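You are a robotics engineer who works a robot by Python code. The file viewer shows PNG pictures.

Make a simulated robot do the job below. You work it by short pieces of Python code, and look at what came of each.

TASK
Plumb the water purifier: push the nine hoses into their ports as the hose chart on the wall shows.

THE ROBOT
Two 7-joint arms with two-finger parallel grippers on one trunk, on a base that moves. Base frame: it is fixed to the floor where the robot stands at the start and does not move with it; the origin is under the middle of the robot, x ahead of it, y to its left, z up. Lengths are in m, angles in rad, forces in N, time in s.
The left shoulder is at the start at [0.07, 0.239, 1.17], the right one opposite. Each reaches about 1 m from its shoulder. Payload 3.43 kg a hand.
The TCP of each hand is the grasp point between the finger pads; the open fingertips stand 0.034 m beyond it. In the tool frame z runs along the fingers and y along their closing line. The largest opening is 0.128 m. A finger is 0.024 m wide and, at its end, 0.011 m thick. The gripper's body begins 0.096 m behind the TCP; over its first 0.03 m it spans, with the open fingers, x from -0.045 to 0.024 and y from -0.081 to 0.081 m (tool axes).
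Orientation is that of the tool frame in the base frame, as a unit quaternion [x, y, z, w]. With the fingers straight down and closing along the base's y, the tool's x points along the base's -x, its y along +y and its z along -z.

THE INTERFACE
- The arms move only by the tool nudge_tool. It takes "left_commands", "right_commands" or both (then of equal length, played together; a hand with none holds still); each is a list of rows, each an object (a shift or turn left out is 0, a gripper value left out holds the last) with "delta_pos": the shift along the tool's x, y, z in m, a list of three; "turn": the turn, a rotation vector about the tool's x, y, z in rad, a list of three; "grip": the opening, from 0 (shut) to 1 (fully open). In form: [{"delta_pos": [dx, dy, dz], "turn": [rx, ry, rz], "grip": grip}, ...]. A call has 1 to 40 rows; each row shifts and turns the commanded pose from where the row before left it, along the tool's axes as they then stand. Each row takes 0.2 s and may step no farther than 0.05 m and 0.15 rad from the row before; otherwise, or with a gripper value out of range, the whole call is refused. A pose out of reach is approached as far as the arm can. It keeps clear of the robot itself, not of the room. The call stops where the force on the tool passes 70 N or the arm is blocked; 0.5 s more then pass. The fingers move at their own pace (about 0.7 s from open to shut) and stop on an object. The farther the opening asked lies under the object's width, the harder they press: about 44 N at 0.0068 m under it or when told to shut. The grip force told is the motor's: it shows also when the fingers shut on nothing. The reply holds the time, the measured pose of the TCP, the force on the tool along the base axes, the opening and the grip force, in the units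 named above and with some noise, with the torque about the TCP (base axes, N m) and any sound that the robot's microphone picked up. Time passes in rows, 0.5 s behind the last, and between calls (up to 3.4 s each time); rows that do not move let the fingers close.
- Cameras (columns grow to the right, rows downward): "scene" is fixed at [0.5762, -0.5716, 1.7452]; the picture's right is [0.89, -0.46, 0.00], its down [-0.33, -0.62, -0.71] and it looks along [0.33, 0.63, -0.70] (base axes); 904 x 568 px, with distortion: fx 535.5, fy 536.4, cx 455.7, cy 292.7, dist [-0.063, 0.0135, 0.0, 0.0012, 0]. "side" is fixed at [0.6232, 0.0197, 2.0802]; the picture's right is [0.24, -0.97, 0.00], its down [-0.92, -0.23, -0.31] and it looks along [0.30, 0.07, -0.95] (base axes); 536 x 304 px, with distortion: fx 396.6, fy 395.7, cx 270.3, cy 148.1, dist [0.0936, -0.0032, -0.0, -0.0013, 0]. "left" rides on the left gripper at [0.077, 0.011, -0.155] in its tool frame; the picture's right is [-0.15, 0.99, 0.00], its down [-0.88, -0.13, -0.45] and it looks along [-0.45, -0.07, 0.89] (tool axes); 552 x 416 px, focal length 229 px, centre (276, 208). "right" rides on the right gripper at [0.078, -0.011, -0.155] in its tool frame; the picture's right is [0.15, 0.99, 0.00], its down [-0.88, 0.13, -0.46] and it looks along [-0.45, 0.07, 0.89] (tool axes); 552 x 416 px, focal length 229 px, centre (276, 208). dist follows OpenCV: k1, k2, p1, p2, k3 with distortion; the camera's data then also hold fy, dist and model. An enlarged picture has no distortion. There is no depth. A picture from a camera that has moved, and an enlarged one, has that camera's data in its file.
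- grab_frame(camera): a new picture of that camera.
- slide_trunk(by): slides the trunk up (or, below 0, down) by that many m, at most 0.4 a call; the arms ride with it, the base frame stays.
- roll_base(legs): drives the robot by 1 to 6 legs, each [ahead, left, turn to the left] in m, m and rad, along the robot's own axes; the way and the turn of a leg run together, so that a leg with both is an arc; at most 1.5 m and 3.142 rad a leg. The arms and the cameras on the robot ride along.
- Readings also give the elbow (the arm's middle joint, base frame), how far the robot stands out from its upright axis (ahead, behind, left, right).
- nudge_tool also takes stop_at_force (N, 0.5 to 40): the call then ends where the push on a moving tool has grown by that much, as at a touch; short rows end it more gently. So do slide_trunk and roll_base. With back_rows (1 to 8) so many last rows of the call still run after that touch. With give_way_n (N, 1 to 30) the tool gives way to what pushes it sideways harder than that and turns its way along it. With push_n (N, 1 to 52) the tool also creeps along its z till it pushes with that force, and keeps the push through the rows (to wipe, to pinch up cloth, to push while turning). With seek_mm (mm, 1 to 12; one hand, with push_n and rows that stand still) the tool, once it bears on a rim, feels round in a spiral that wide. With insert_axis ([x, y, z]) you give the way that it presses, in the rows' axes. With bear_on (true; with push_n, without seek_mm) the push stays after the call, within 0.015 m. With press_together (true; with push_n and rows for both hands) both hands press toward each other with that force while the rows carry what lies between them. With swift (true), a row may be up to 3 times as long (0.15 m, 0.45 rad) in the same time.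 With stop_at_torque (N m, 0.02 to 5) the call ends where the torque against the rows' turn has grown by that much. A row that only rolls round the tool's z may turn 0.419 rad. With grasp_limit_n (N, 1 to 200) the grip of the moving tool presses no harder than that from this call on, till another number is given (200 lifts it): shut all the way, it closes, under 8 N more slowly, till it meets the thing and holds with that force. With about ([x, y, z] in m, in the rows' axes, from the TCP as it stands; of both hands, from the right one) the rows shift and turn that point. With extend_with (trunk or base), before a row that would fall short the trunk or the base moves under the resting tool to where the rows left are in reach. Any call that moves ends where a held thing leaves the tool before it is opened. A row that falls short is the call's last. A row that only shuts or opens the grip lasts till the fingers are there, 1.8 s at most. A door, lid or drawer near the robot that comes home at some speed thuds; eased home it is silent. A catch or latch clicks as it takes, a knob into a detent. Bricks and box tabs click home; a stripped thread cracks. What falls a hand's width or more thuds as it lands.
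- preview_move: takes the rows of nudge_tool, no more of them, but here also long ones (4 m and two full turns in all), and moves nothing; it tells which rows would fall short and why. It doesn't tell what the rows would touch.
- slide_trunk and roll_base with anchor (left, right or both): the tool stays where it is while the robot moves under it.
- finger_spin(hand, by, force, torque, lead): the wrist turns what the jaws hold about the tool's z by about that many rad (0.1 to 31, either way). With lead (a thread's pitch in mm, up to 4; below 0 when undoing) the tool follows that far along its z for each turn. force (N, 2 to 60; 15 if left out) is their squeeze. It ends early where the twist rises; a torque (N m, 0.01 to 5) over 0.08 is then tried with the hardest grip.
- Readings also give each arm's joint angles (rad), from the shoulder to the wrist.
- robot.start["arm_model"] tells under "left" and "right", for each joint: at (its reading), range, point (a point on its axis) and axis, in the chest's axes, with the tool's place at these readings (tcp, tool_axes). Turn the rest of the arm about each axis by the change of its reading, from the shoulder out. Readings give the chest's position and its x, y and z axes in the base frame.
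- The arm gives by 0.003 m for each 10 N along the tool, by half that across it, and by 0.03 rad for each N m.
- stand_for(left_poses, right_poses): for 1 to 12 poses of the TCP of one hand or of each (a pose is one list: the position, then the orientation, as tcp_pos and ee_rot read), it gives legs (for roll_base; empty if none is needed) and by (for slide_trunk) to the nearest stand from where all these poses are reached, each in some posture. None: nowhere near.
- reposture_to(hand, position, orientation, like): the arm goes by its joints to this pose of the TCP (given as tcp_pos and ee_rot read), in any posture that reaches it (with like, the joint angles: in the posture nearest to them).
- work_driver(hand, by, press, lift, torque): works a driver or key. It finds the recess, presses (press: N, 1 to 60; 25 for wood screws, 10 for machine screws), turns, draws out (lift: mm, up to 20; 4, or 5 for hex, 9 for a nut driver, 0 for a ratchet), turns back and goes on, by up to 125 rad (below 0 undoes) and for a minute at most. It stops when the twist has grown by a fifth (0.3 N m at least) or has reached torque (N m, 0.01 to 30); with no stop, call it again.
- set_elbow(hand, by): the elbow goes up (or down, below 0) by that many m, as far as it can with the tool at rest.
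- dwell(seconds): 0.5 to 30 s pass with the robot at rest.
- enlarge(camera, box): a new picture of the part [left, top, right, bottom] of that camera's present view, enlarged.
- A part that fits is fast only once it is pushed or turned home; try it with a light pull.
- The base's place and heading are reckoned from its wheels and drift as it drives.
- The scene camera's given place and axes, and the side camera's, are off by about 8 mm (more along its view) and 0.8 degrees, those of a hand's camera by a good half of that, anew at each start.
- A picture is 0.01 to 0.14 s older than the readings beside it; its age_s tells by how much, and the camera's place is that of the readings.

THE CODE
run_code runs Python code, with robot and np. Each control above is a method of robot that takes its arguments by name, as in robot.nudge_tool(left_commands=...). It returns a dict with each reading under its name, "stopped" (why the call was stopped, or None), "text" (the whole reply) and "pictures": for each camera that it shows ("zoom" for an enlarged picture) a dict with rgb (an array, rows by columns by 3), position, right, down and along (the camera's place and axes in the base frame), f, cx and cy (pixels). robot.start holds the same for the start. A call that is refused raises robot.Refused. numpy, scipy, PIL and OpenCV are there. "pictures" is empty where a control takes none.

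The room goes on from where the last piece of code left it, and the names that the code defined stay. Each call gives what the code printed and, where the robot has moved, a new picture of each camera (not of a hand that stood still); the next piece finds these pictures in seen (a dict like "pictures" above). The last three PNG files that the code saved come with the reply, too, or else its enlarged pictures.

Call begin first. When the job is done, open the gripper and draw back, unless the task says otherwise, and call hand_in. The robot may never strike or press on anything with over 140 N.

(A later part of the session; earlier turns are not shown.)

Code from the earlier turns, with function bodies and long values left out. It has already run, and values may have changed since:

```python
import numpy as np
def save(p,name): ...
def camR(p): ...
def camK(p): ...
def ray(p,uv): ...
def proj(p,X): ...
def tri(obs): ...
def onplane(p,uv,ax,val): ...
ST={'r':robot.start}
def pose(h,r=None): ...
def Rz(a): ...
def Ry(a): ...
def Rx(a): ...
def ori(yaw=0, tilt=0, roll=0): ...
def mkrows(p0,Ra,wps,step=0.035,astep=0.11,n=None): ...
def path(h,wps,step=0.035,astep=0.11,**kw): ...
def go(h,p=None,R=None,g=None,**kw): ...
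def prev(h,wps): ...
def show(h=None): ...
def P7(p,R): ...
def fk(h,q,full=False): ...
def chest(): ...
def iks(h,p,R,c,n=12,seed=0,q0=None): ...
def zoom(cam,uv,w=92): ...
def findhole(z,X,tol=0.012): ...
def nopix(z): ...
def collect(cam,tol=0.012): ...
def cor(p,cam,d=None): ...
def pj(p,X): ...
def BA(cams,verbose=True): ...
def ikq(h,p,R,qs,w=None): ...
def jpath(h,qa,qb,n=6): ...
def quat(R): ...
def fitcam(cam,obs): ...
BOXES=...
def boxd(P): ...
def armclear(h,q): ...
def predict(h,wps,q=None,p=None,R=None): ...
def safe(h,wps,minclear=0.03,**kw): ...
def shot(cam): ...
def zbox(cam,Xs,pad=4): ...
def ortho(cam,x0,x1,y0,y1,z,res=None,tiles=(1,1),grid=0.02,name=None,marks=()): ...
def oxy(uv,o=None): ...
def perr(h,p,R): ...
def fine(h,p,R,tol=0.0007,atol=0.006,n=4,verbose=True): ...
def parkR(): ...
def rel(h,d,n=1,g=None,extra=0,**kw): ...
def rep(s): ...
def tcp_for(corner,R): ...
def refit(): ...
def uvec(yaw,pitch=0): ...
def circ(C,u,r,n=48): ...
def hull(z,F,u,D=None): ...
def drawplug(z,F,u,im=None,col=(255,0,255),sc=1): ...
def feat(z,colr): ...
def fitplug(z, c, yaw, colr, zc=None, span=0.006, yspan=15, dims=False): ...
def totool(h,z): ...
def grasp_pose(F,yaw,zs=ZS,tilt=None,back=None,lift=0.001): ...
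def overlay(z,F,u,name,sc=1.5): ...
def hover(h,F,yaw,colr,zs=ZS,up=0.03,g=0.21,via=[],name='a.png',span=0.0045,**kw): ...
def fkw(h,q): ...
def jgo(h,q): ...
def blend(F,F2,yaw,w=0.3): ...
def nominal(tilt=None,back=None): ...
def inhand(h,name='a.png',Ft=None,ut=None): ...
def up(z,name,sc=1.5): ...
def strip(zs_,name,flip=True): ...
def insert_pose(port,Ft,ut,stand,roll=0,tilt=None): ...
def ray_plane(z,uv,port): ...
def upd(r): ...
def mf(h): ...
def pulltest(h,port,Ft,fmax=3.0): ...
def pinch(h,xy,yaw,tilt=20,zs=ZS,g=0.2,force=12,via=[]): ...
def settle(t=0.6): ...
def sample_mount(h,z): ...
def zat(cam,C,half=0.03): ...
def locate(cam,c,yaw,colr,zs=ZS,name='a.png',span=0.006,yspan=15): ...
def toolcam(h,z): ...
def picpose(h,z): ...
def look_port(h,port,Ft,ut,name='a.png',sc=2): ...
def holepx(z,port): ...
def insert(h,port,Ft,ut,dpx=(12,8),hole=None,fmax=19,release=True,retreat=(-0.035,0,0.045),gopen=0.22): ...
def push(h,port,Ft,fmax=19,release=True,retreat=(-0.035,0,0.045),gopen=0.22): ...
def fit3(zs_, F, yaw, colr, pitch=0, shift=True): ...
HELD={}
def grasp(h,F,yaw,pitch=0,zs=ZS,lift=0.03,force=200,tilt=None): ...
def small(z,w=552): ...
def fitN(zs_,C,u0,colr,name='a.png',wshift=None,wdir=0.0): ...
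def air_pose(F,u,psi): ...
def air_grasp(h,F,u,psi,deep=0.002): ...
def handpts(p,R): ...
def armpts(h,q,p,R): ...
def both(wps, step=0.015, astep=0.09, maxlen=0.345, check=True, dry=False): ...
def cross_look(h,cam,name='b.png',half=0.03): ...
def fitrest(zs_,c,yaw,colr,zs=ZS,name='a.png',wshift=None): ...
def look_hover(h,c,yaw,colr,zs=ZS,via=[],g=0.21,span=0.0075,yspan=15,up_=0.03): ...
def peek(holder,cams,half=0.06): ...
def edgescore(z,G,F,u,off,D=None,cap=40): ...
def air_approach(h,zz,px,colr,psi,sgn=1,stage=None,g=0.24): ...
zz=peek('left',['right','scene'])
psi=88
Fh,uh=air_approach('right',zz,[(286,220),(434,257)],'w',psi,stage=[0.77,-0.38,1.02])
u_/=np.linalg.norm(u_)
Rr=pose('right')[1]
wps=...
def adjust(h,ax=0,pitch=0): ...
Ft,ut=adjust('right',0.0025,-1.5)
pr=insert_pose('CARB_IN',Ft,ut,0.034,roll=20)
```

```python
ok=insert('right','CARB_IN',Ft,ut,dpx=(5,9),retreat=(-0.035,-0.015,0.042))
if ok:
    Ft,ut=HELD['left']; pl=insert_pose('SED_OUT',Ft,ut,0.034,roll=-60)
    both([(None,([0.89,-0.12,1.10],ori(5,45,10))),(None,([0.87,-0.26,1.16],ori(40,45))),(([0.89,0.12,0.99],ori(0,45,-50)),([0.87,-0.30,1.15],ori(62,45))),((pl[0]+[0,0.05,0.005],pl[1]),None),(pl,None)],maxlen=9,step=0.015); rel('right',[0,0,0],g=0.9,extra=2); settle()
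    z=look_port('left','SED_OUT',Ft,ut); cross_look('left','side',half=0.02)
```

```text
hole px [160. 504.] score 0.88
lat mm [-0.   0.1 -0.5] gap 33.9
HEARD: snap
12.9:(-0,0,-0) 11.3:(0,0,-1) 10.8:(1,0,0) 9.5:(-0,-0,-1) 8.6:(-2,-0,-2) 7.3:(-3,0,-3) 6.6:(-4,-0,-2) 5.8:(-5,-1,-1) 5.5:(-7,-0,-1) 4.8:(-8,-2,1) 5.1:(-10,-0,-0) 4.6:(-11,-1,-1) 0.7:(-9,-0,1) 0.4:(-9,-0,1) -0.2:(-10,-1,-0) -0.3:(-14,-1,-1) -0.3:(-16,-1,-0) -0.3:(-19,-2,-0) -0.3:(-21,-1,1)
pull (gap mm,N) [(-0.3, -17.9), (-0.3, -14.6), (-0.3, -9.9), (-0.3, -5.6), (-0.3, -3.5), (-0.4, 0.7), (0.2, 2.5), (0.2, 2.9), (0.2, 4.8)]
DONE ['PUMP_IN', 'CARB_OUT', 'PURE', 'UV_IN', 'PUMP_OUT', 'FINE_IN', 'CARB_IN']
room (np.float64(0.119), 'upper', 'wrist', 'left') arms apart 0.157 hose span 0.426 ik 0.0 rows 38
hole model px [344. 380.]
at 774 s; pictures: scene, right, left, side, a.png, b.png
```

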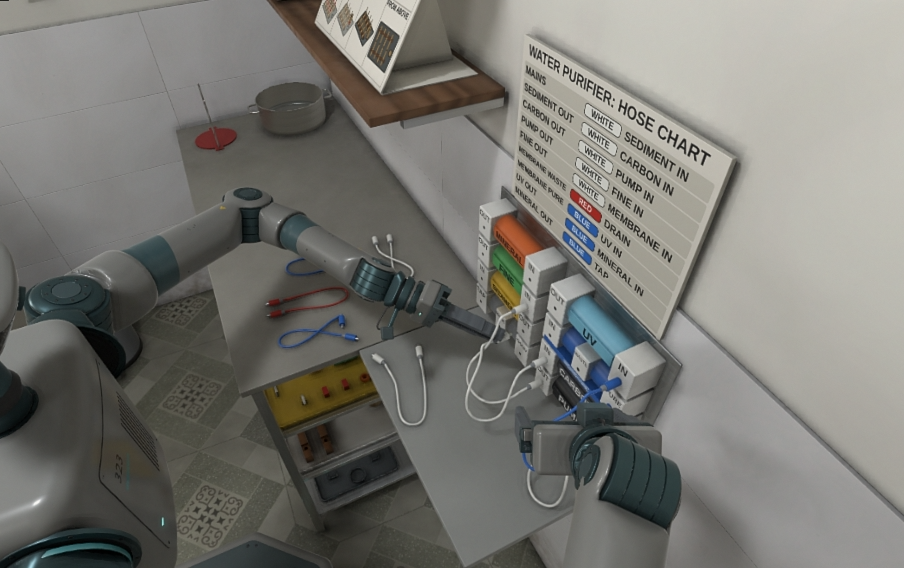

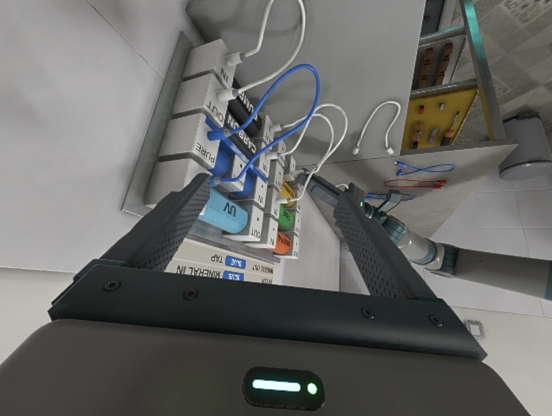

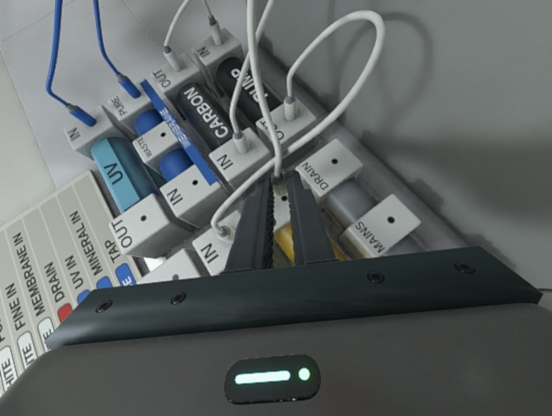

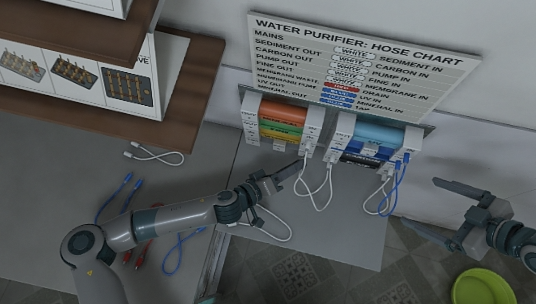

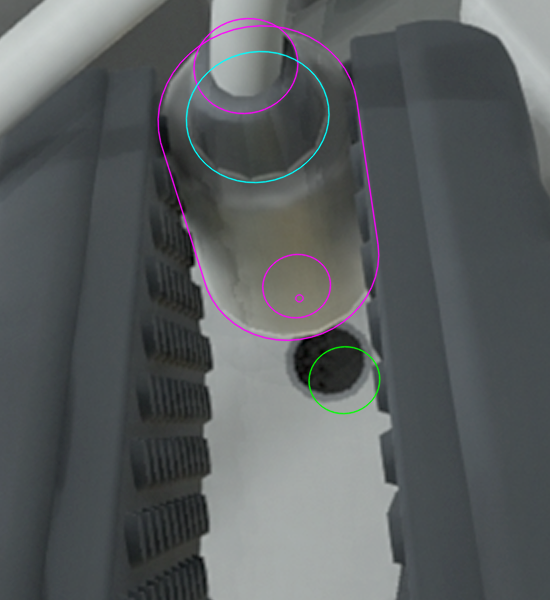

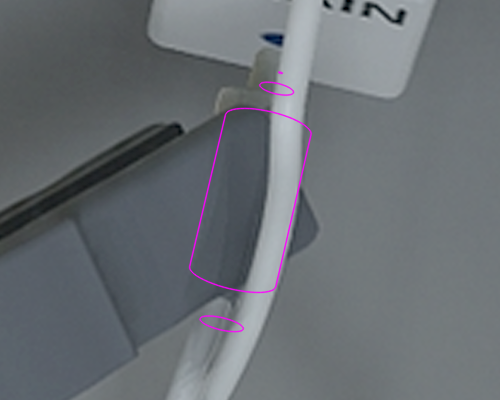

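```python
ok=insert('left','SED_OUT',Ft,ut,dpx=(-3,-3),hole=(329,362),retreat=(-0.03,0.05,0.02))
if ok:
    safe('left',[([0.88,0.18,1.0],ori(-5,45,-40),0.5),([0.76,0.32,0.98],ori(-10,25))]); settle(); show('left')
    o=ortho('scene',0.5,1.0,0.22,0.70,0.809,name='a.png',grid=0.04)
```

```text
lat mm [ 0.  -1.8 -2.5] gap 33.5
HEARD: snap
12.2:(-0,-0,-0) 11.7:(-0,1,0) 10.1:(-0,-0,0) 6.6:(-1,0,1) 6.6:(-2,1,0) 7.2:(-3,1,1) 6.6:(-4,1,1) 6.4:(-6,1,1) 6.3:(-6,1,0) 4.4:(-7,0,1) 3.9:(-10,1,2) 3.1:(-11,1,-0) 2.6:(-12,1,-1) -0.9:(-10,1,1) -1.0:(-9,0,-0) -1.0:(-10,0,-0) -1.0:(-13,0,1) -1.0:(-16,1,1) -0.9:(-18,1,1) -1.1:(-22,1,-1)
pull (gap mm,N) [(-1.1, -18.3), (-1.1, -13.0), (-1.2, -7.4), (-1.2, -6.7), (-1.1, -4.6), (-1.1, -2.3), (-1.1, -1.7), (-1.1, 0.2), (-1.1, 1.2), (-1.1, 3.0)]
DONE ['PUMP_IN', 'CARB_OUT', 'PURE', 'UV_IN', 'PUMP_OUT', 'FINE_IN', 'CARB_IN', 'SED_OUT']
left p [0.7605 0.321  0.9779] z [ 0.4168 -0.0761 -0.9058] y [ 0.176   0.9844 -0.0017] F [-0.1, 0.1, 0.6] w 0.0645 gf 0.1 elb [0.4123, 0.5706, 1.2278] q [2.142, 1.306, -2.155, 2.208, 1.368, -1.129, 0.763]
at 806 s; pictures: scene, left, side, a.png
```

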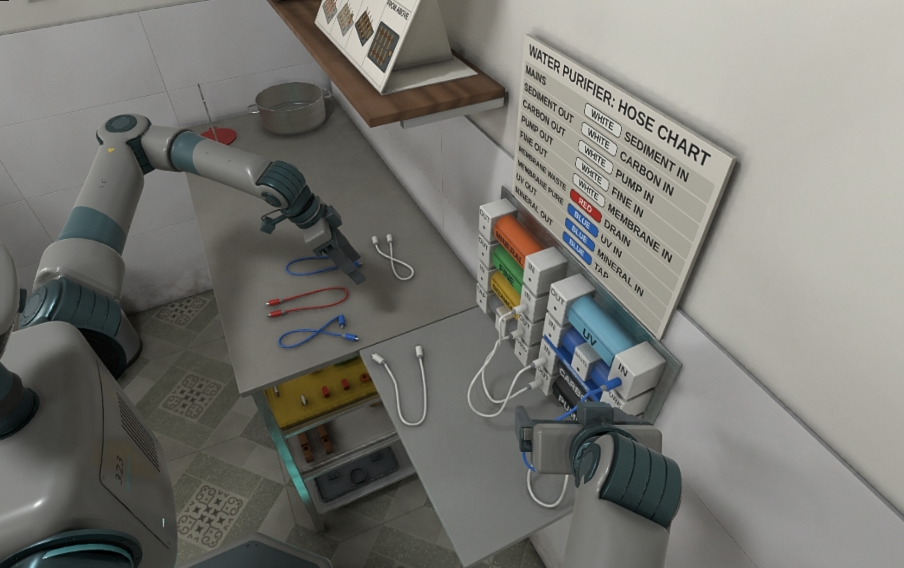

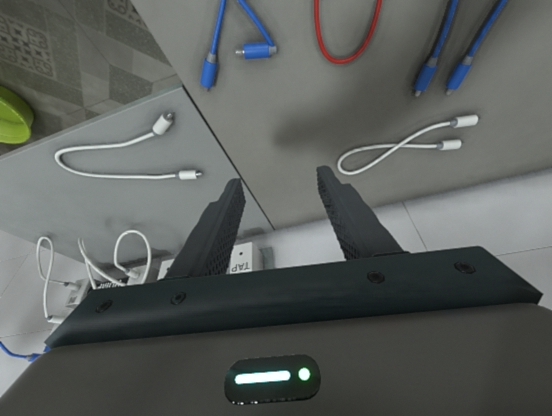

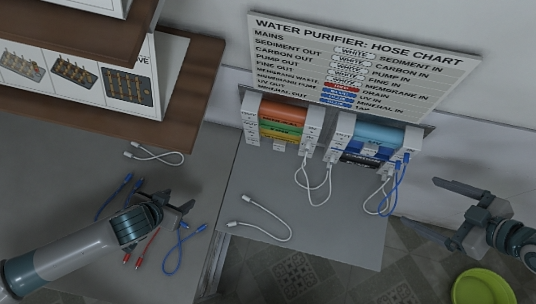

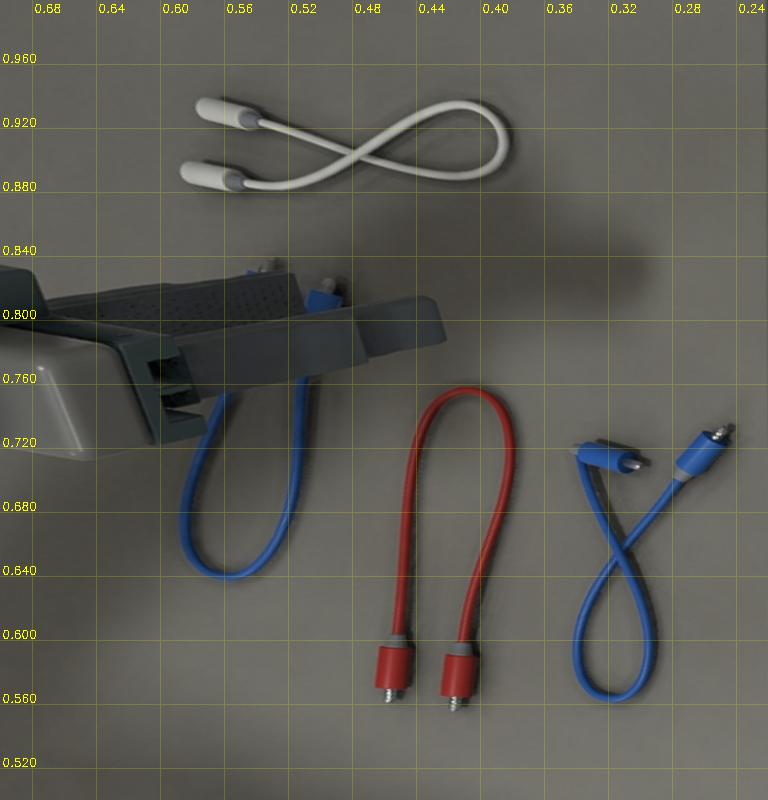

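```python
ZT=0.802
p,R=grasp_pose(np.array([0.565,0.414,0.809]),-183,ZT)
wps=[([0.62,0.40,0.94],ori(-50,20)),([0.59,0.40,0.93],ori(-95,20)),([0.60,0.41,0.93],ori(-140,30)),(p+[0.02,0,0.08],R),(p,R)]
print(prev('left',wps)); print(predict('left',wps))
safe('left',wps[:2]); settle(); show('left')
o=ortho('left',0.52,0.66,0.37,0.50,0.809,name='a.png',res=0.0003)
```

```text
every row is in reach
(array([ 1.739 ,  1.0738, -2.2905,  1.6803,  1.9562, -1.7015, -2.7105]), (np.float64(0.096), 'table', 'wrist'), np.float64(0.0))
left p [0.5885 0.3988 0.9305] z [-0.0289 -0.3417 -0.9394] y [ 0.9962 -0.0873  0.0011] F [0.0, 0.5, 0.7] w 0.0645 gf 0.2 elb [0.2745, 0.5936, 1.1416] q [2.115, 1.698, -2.11, 2.121, 1.843, -1.48, -1.227]
at 810 s; pictures: scene, left, side, a.png
```

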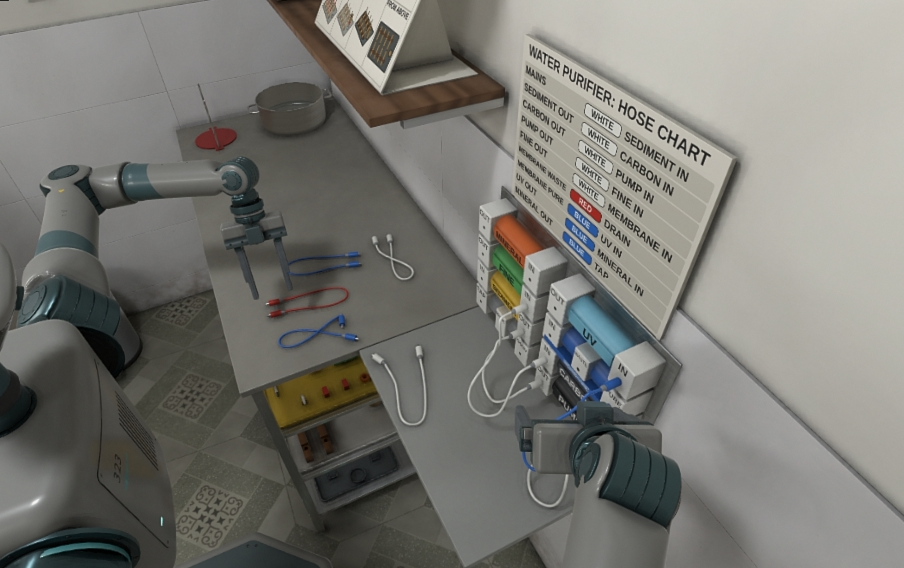

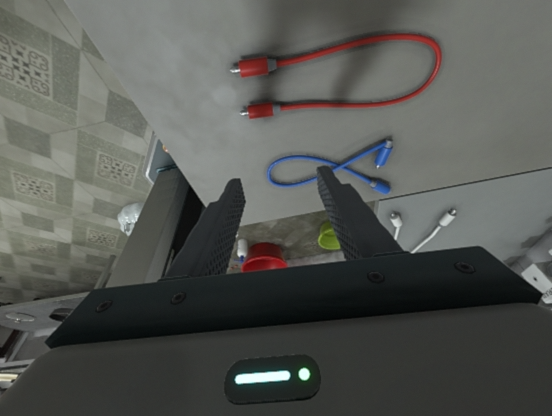

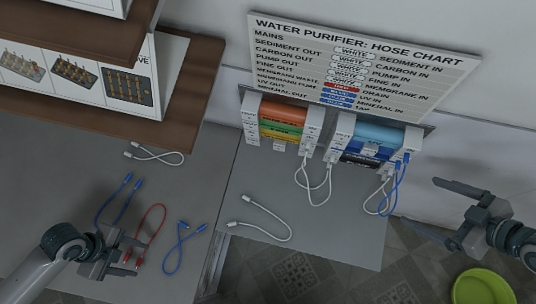

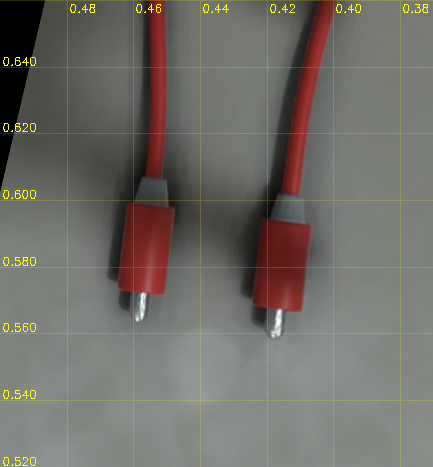

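```python
F,yw,pt=look_hover('left',(0.580,0.4155),-184.5,'r',zs=0.800,via=[([0.60,0.41,0.93],ori(-140,30),0.21)]); show('left')
```

```text
first [0.5676 0.416  0.807 ] -186.5 0.99
rest F [0.5671 0.4167 0.807 ] yaw -186.8 pitch -0.7 shifts [-0.1  0.2  0.6  0.3] score 0.91
left p [0.6043 0.412  0.863 ] z [-0.7009  0.0805 -0.7087] y [-0.1098 -0.9939 -0.0044] F [0.6, -1.3, 0.8] w 0.0265 gf 0.1 elb [0.5043, 0.5359, 1.1921] q [1.745, 1.107, -2.211, 1.742, 1.918, -1.785, -2.691]
at 815 s; pictures: scene, left, side, a.png
```

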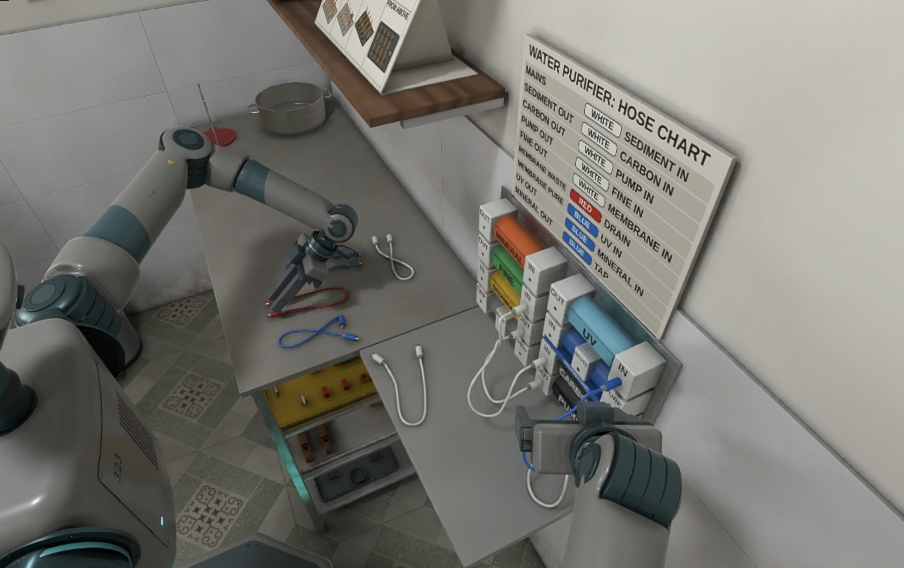

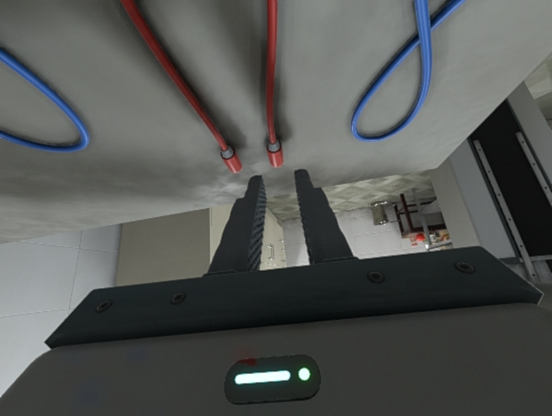

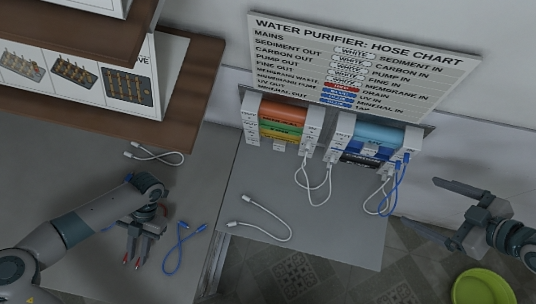

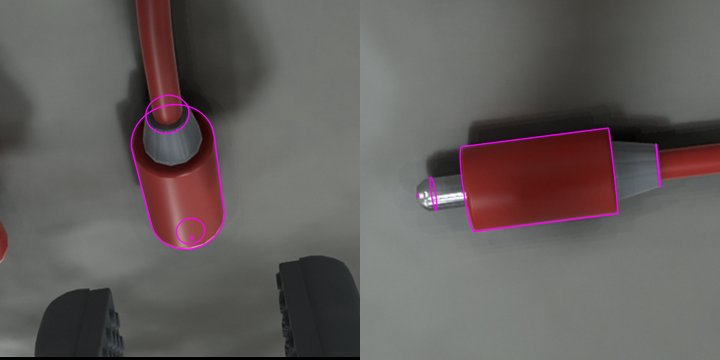

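```python
_armclear=armclear
def armclear(h,q):
    best=_armclear(h,q); p,R=fkw(h,q); P,r=handpts(p,R)
    for k in ('upper','bracket'):
        lo,hi=BOXES[k]; d=(np.linalg.norm(np.maximum(0,np.maximum(np.array(lo)-P,P-np.array(hi))),axis=1)-r).min()
        if d<best[0]: best=(round(d,3),k,'hand')
    return best
grasp('left',F,yw,0,zs=0.800)
safe('left',[([0.61,0.43,0.96],ori(-160,45)),([0.63,0.44,1.06],ori(-100,45)),([0.65,0.44,1.20],ori(-60,45)),([0.66,0.42,1.27],ori(-45,45))],step=0.012); settle(1.5)
safe('right',[([0.79,-0.40,1.15],ori(75,50),0.8),([0.77,-0.42,1.02],ori(80,55))])
safe('left',[([0.71,0.2,1.28],ori(-25,45)),([0.78,0.03,1.29],ori(-5,48)),([0.80,-0.05,1.29],ori(0,48))],step=0.012); settle(5); show('left')
zz=peek('left',['right','scene'])
```

```text
STOPPED: stopped in row 10 (left hand): the force on the tool changed by as much as was asked; the commanded pose now l
corner [0.5886 0.4149 0.8011] err mm [-0.6 -0.7 -0.1]
w 0.0126 Ft [-0.0073  0.      0.0439] nominal [-0.0071  0.      0.0446]
left p [ 0.7975 -0.0513  1.2882] z [ 0.7438 -0.0016 -0.6684] y [0.0037 1.     0.0016] F [-0.8, 0.9, 0.1] w 0.0126 gf 43.9 elb [0.5888, 0.2868, 1.4523] q [2.32, 0.37, -1.632, 1.981, 1.454, -1.515, 1.613]
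at 854 s; pictures: scene, right, left, side, a.png, b.png
```

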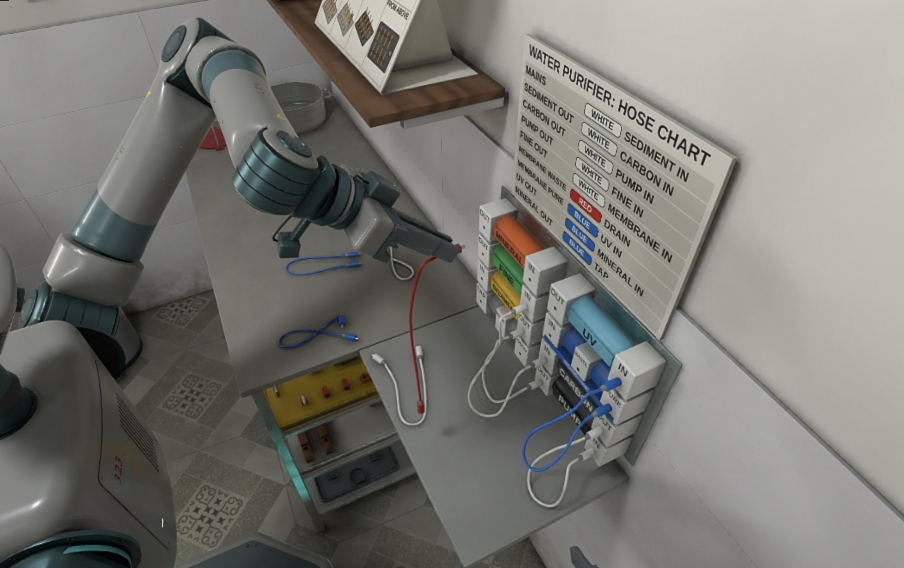

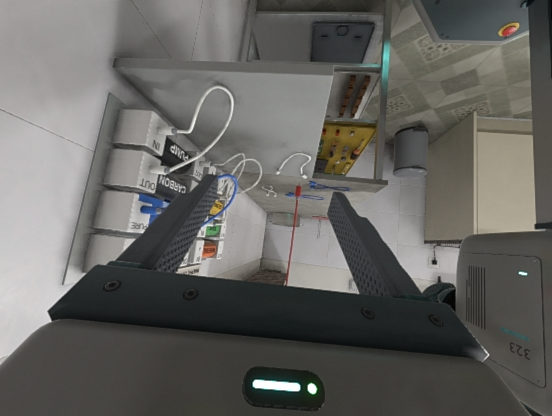

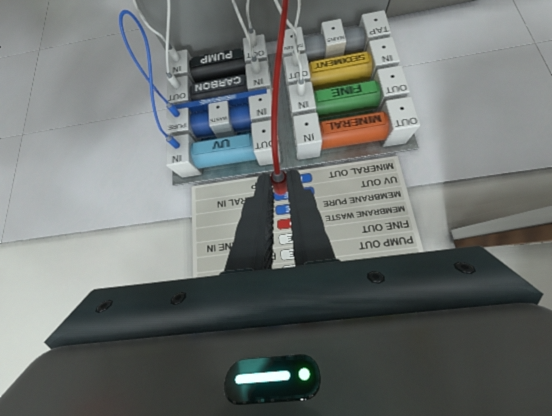

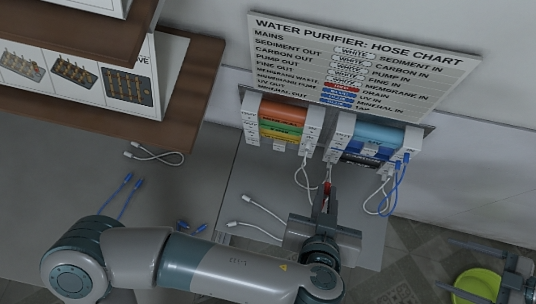

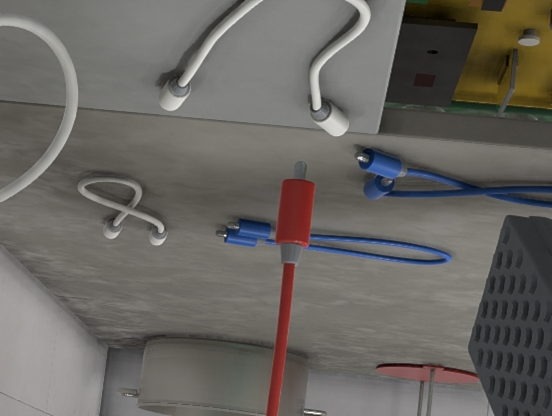

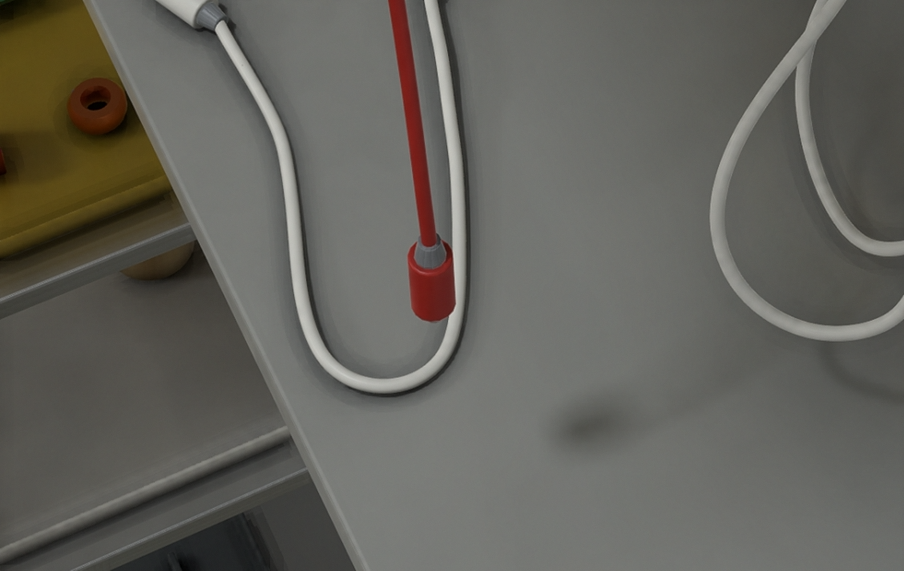

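```python
psi=88
Fh,uh=air_approach('right',zz,[(296,212),(432,281)],'r',psi,stage=[0.76,-0.38,1.02])
```

```text
tri [ 0.7607 -0.049   0.9145] [0.0013 0.0013]
fitN F [ 0.7607 -0.0468  0.9012] u [ 0.002  0.028 -1.   ] shifts [ 0.7  0.1  1.5 -0.1] score 0.85
right p [ 0.7578 -0.1051  0.9387] z [ 0.0219  0.7099 -0.7039] y [ 0.9995 -0.0318 -0.001 ] F [-0.1, 0.0, 0.3] w 0.0304 gf 0.1 elb [0.6347, -0.549, 1.2692] q [1.904, 0.634, -2.215, 2.026, 2.194, -0.337, 2.426]
fitN F [ 0.7621 -0.0494  0.9017] u [ 0.002  0.034 -0.999] shifts [ 0.2  0.2  2.1  0.6 -0.9 -1.4] score 0.85
at 862 s; pictures: scene, right, side, a.png
```

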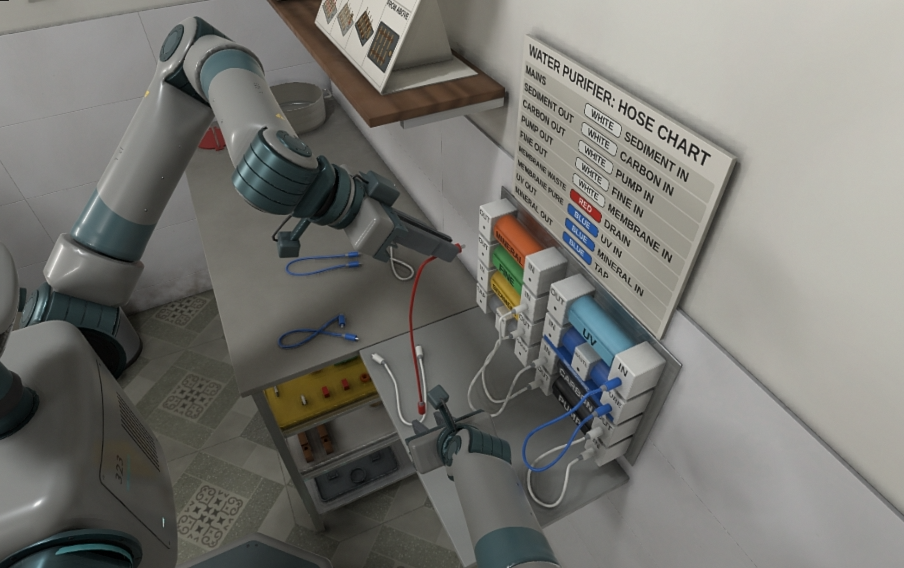

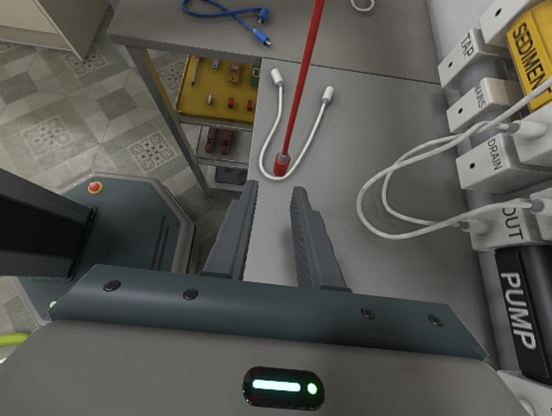

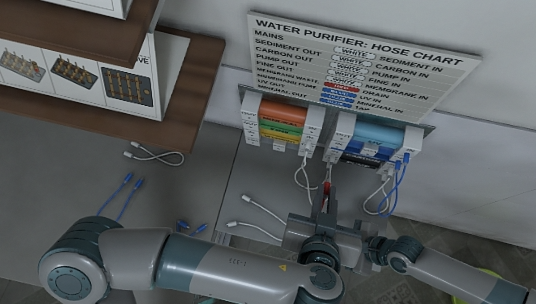

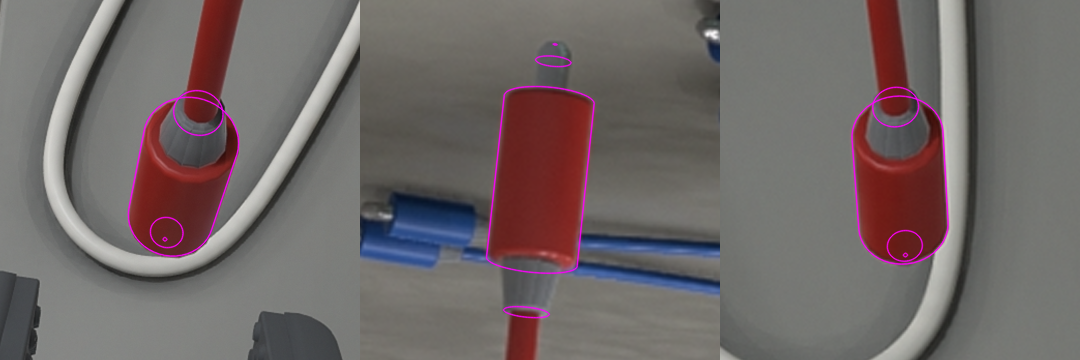

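```python
air_grasp('right',Fh,uh,psi)
Rr=pose('right')[1]
Ft,ut=HELD['left']; pl=insert_pose('DRAIN',Ft,ut,0.034,roll=-65)
wps=[(([0.80,0.0,1.2],ori(0,48)),([0.765,-0.12,1.03],Rr)),
     (([0.81,0.10,1.10],ori(-5,45)),([0.80,-0.13,1.06],ori(0,45,10))),
     (([0.86,0.12,0.96],ori(0,45,-60)),([0.80,-0.12,1.0],ori(10,45,10))),
     ((pl[0]+[-0.005,0.07,0.005],pl[1]),([0.80,-0.11,0.97],ori(20,45,10))),(pl,([0.81,-0.12,0.96],ori(20,45,10)))]
both(wps,maxlen=0.36); settle(); show()
z=look_port('left','DRAIN',Ft,ut); cross_look('left','right')
```

```text
err mm [1.6 1.6 0.6]
w 0.0124 38.4
room (np.float64(0.085), 'shelf', 'wrist', 'left') arms apart 0.064 hose span 0.243 ik 0.0 rows 54
left p [0.9371 0.0264 0.8893] z [ 0.7122 -0.6355 -0.2983] y [-0.0053  0.42   -0.9075] F [-1.0, 0.2, -0.1] w 0.0127 gf 43.6 elb [0.5727, 0.4465, 1.0124] q [1.042, 0.792, -1.403, 1.838, 0.18, -0.356, 2.297]
right p [ 0.809  -0.118   0.9592] z [ 0.6217  0.3539 -0.6988] y [-0.3385  0.9259  0.1678] F [0.1, -0.3, -1.0] w 0.0124 gf 38.7 elb [0.6568, -0.4844, 1.3128] q [1.99, 0.468, -2.231, 2.278, 0.579, -0.904, 2.021]
hole model px [318. 375.]
at 881 s; pictures: scene, right, left, side, a.png, b.png
```

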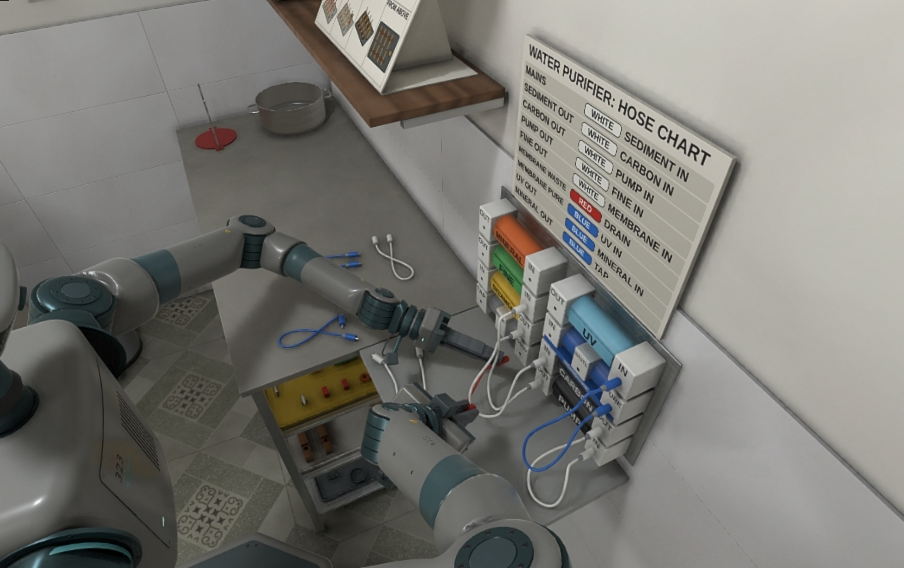

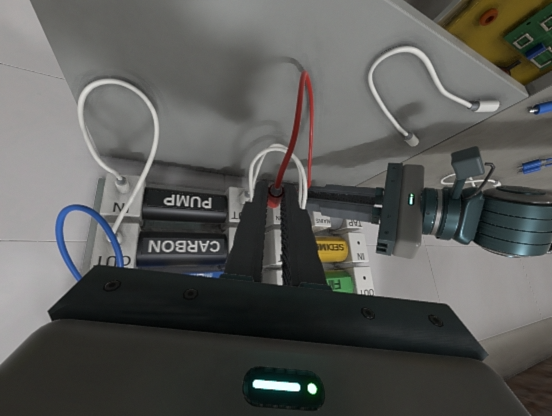

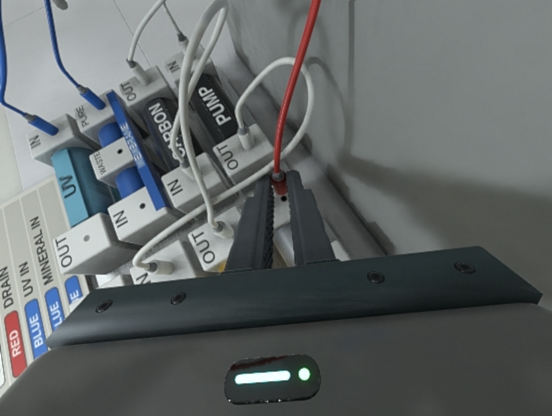

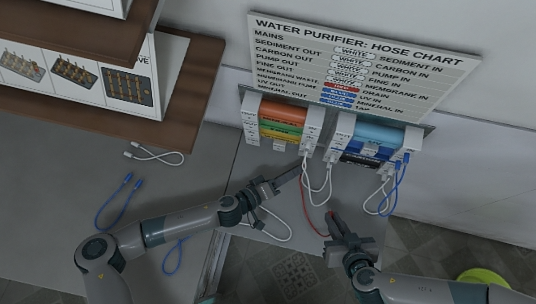

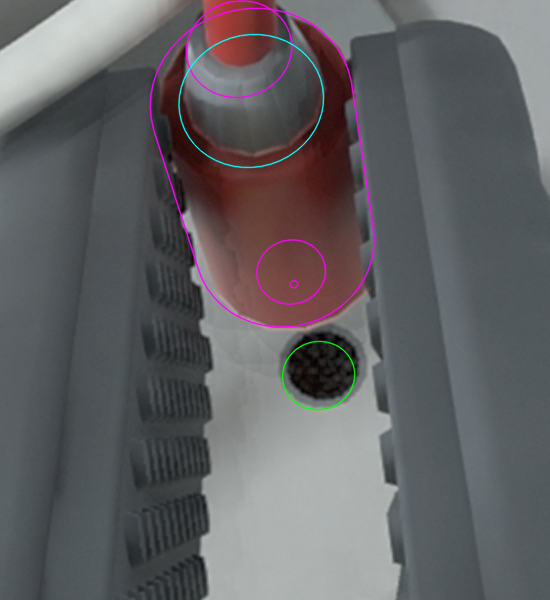

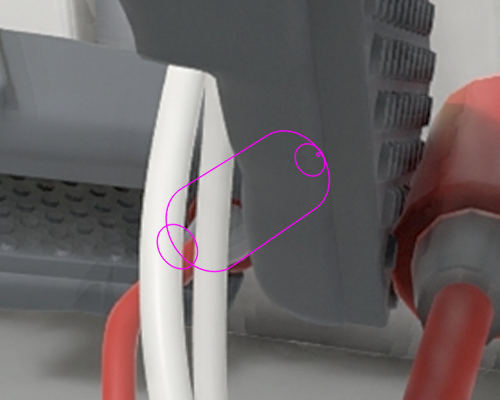

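```python
Ft,ut=adjust('left',0,2.0)
pl=insert_pose('DRAIN',Ft,ut,0.034,roll=-65); go('left',*pl); settle()
z=look_port('left','DRAIN',Ft,ut,name='c.png')
ok=insert('left','DRAIN',Ft,ut,dpx=(2,0),retreat=(-0.03,0.05,0.015))
if ok:
    Ft,ut=HELD['right']; pr=insert_pose('WASTE',Ft,ut,0.034,roll=0)
    both([(([0.87,0.17,0.97],ori(-10,45,-40)),([0.83,-0.13,1.0],ori(10,45,5))),(([0.86,0.2,1.04],ori(-55,48)),([0.87,-0.15,1.05],ori(0,45))),(None,pr)],maxlen=9,step=0.01); rel('left',[0,0,0],g=0.9,extra=2); settle(); show('right')
    z=look_port('right','WASTE',Ft,ut); cross_look('right','left')
```

```text
hole model px [315. 398.]
hole px [314. 394.] score 0.83
lat mm [ 0.  -0.6  0.4] gap 33.9
HEARD: snap
13.6:(0,0,-0) 11.1:(-1,-0,0) 10.7:(-2,-1,0) 10.5:(-3,-1,1) 9.4:(-4,-1,1) 9.1:(-5,-1,0) 8.3:(-6,-0,0) 8.0:(-6,-0,0) 7.1:(-9,-1,1) 6.6:(-11,1,2) 6.3:(-12,1,2) 3.9:(-9,-1,1) 2.3:(-9,-1,1) 2.0:(-11,-0,1) 2.0:(-13,1,1) 2.0:(-17,2,1) 2.4:(-18,1,-0) 2.4:(-22,1,0)
pull (gap mm,N) [(2.3, -18.9), (2.4, -13.9), (2.3, -8.5), (2.4, -5.1), (2.5, -2.6), (3.2, -0.5), (3.1, 0.6), (3.2, 3.0), (3.2, 3.3)]
DONE ['PUMP_IN', 'CARB_OUT', 'PURE', 'UV_IN', 'PUMP_OUT', 'FINE_IN', 'CARB_IN', 'SED_OUT', 'DRAIN']
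room (np.float64(0.062), 'upper', 'hand', 'left') arms apart 0.19 hose span 0.368 ik 0.001 rows 33
right p [ 0.9364 -0.1605  1.0428] z [ 0.7061  0.0131 -0.708 ] y [-0.0131  0.9999  0.0054] F [-0.9, 0.2, 0.2] w 0.0124 gf 37.8 elb [0.6475, -0.4448, 1.3672] q [2.117, 0.363, -2.203, 1.908, 1.042, -0.998, 1.773]
hole model px [128. 478.]
at 921 s; pictures: scene, right, left, side, c.png, a.png, b.png
```

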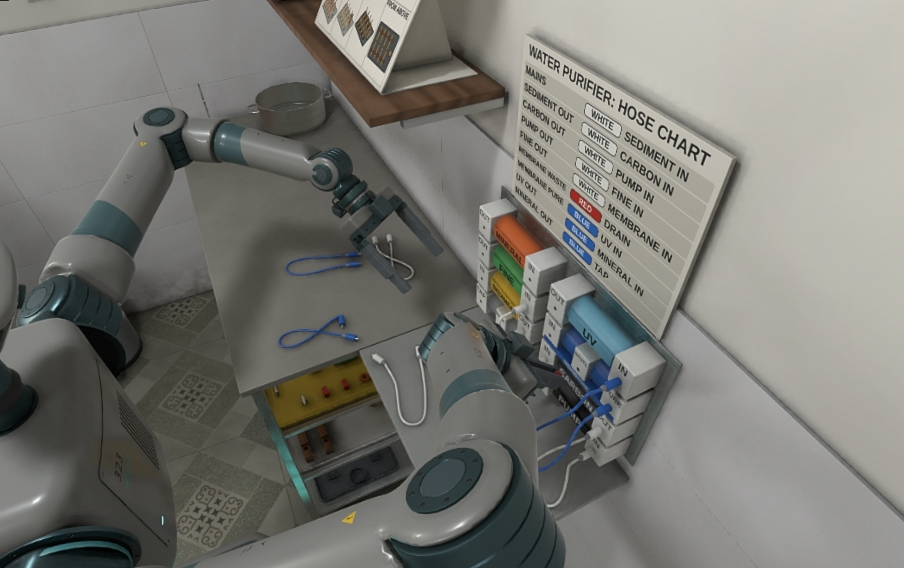

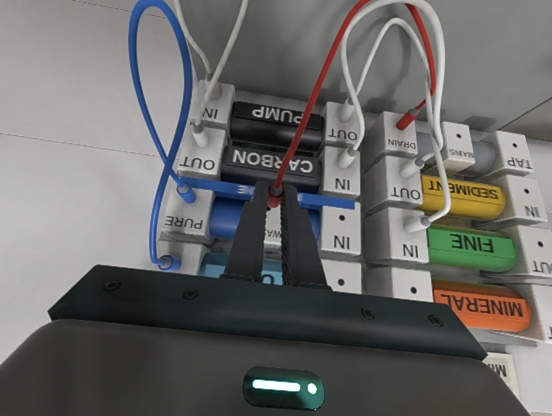

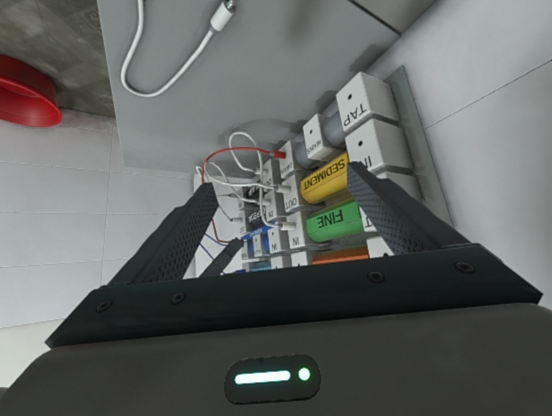

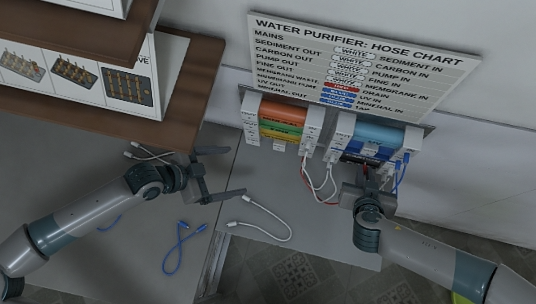

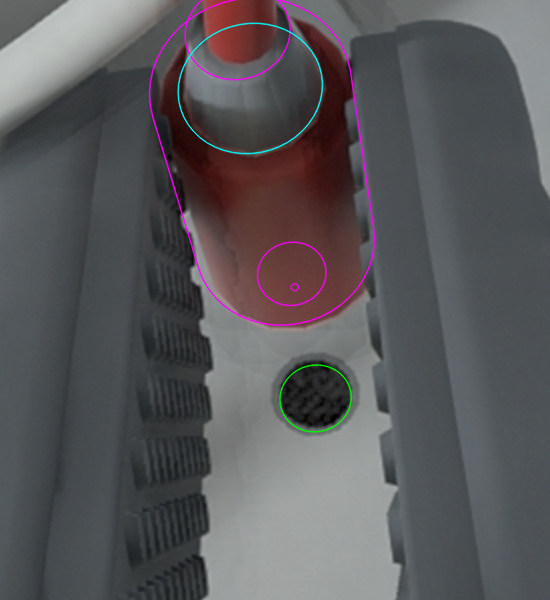

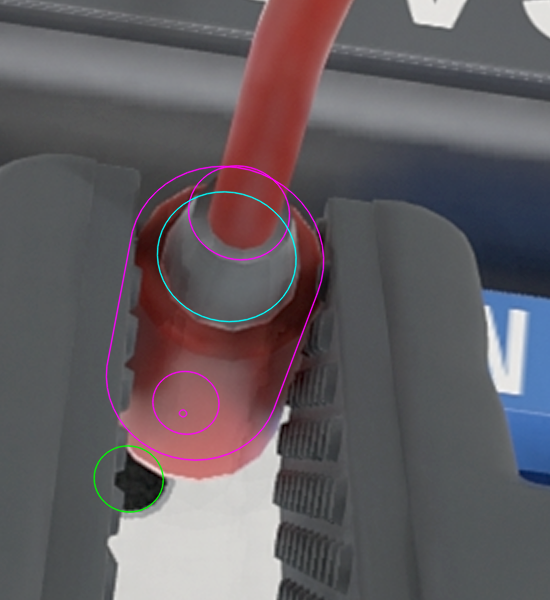

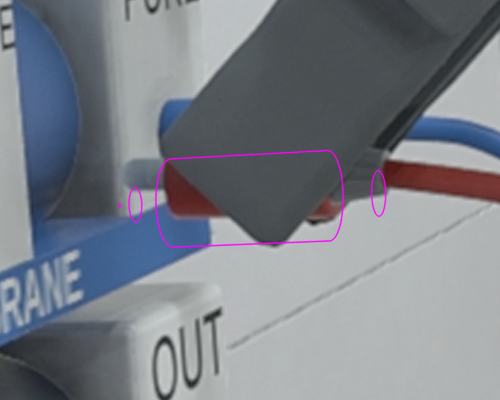

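```python
Ft,ut=adjust('right',0,2.3)
pr=insert_pose('WASTE',Ft,ut,0.037,roll=0); go('right',pr[0]+[0,-0.001,-0.0015],pr[1]); settle()
z=look_port('right','WASTE',Ft,ut)
```

```text
hole model px [157. 533.]
at 922 s; pictures: scene, side, a.png
```

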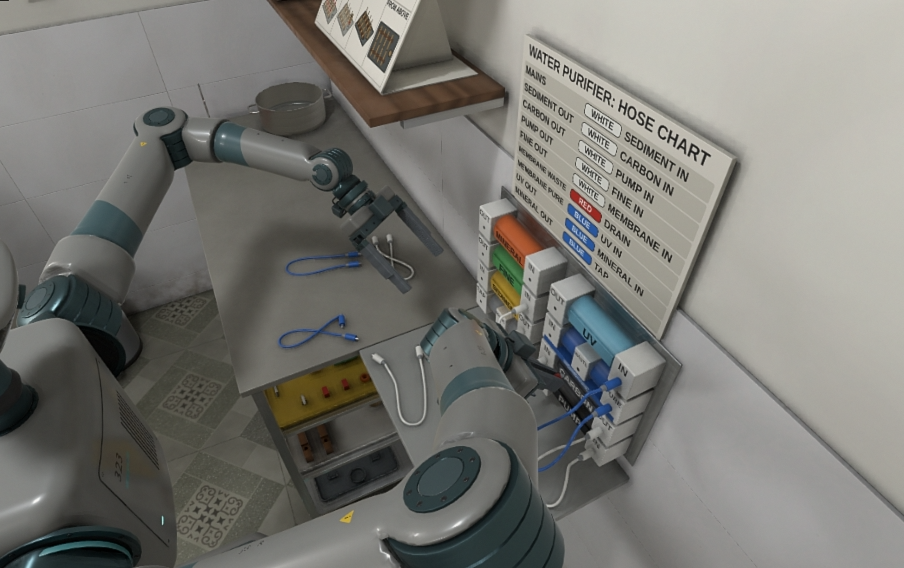

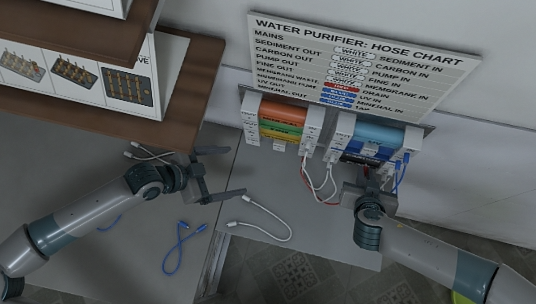

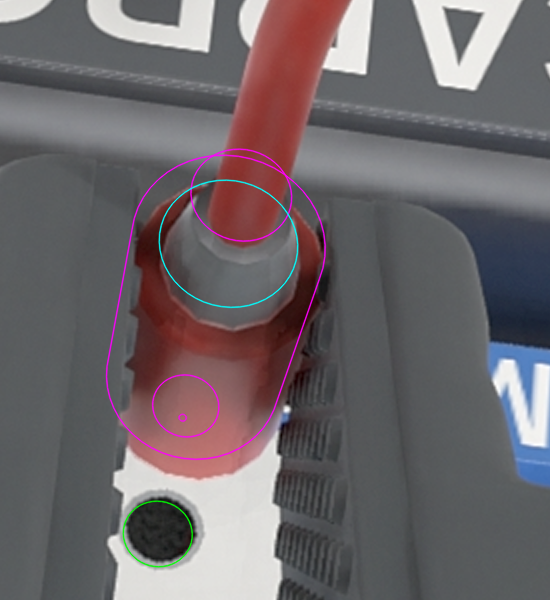

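```python
ok=insert('right','WASTE',Ft,ut,dpx=(3,19))
if ok:
    safe('left',[([0.80,0.33,1.04],ori(-72,55),1.0)])
    safe('right',[([0.87,-0.12,1.13],ori(0,42),0.5),([0.84,0.08,1.08],ori(0,28)),([0.83,0.14,0.95],ori(5,20))]); settle()
    o=ortho('right',0.70,0.92,-0.03,0.24,0.807,name='a.png',res=0.0004)
```

```text
hole px [161. 528.] score 0.99
lat mm [-0.   0.1 -0.5] gap 35.0
HEARD: snap
14.1:(0,0,-0) 12.3:(1,-0,0) 11.7:(-0,0,-0) 10.8:(-0,-0,-0) 9.3:(-0,-0,-0) 8.3:(0,0,-1) 8.0:(-2,2,-2) 6.1:(-2,1,-1) 5.4:(-3,0,-1) 5.3:(-4,1,-1) 5.1:(-6,1,-1) 3.9:(-7,0,-1) 3.4:(-9,-0,-2) 1.7:(-11,-0,-1) -0.3:(-10,-1,-1) -0.9:(-9,1,-1) -1.3:(-11,0,-0) -1.3:(-13,-1,0) -1.3:(-15,-1,-1) -1.3:(-18,-1,-2) -1.3:(-21,-1,-0)
pull (gap mm,N) [(-1.4, -19.3), (-1.3, -12.5), (-1.4, -7.6), (-1.4, -6.4), (-1.3, -3.7), (-1.3, -1.4), (-1.4, 1.8), (-1.6, 4.9)]
DONE ['PUMP_IN', 'CARB_OUT', 'PURE', 'UV_IN', 'PUMP_OUT', 'FINE_IN', 'CARB_IN', 'SED_OUT', 'DRAIN', 'WASTE']
at 956 s; pictures: scene, right, left, side, a.png
```

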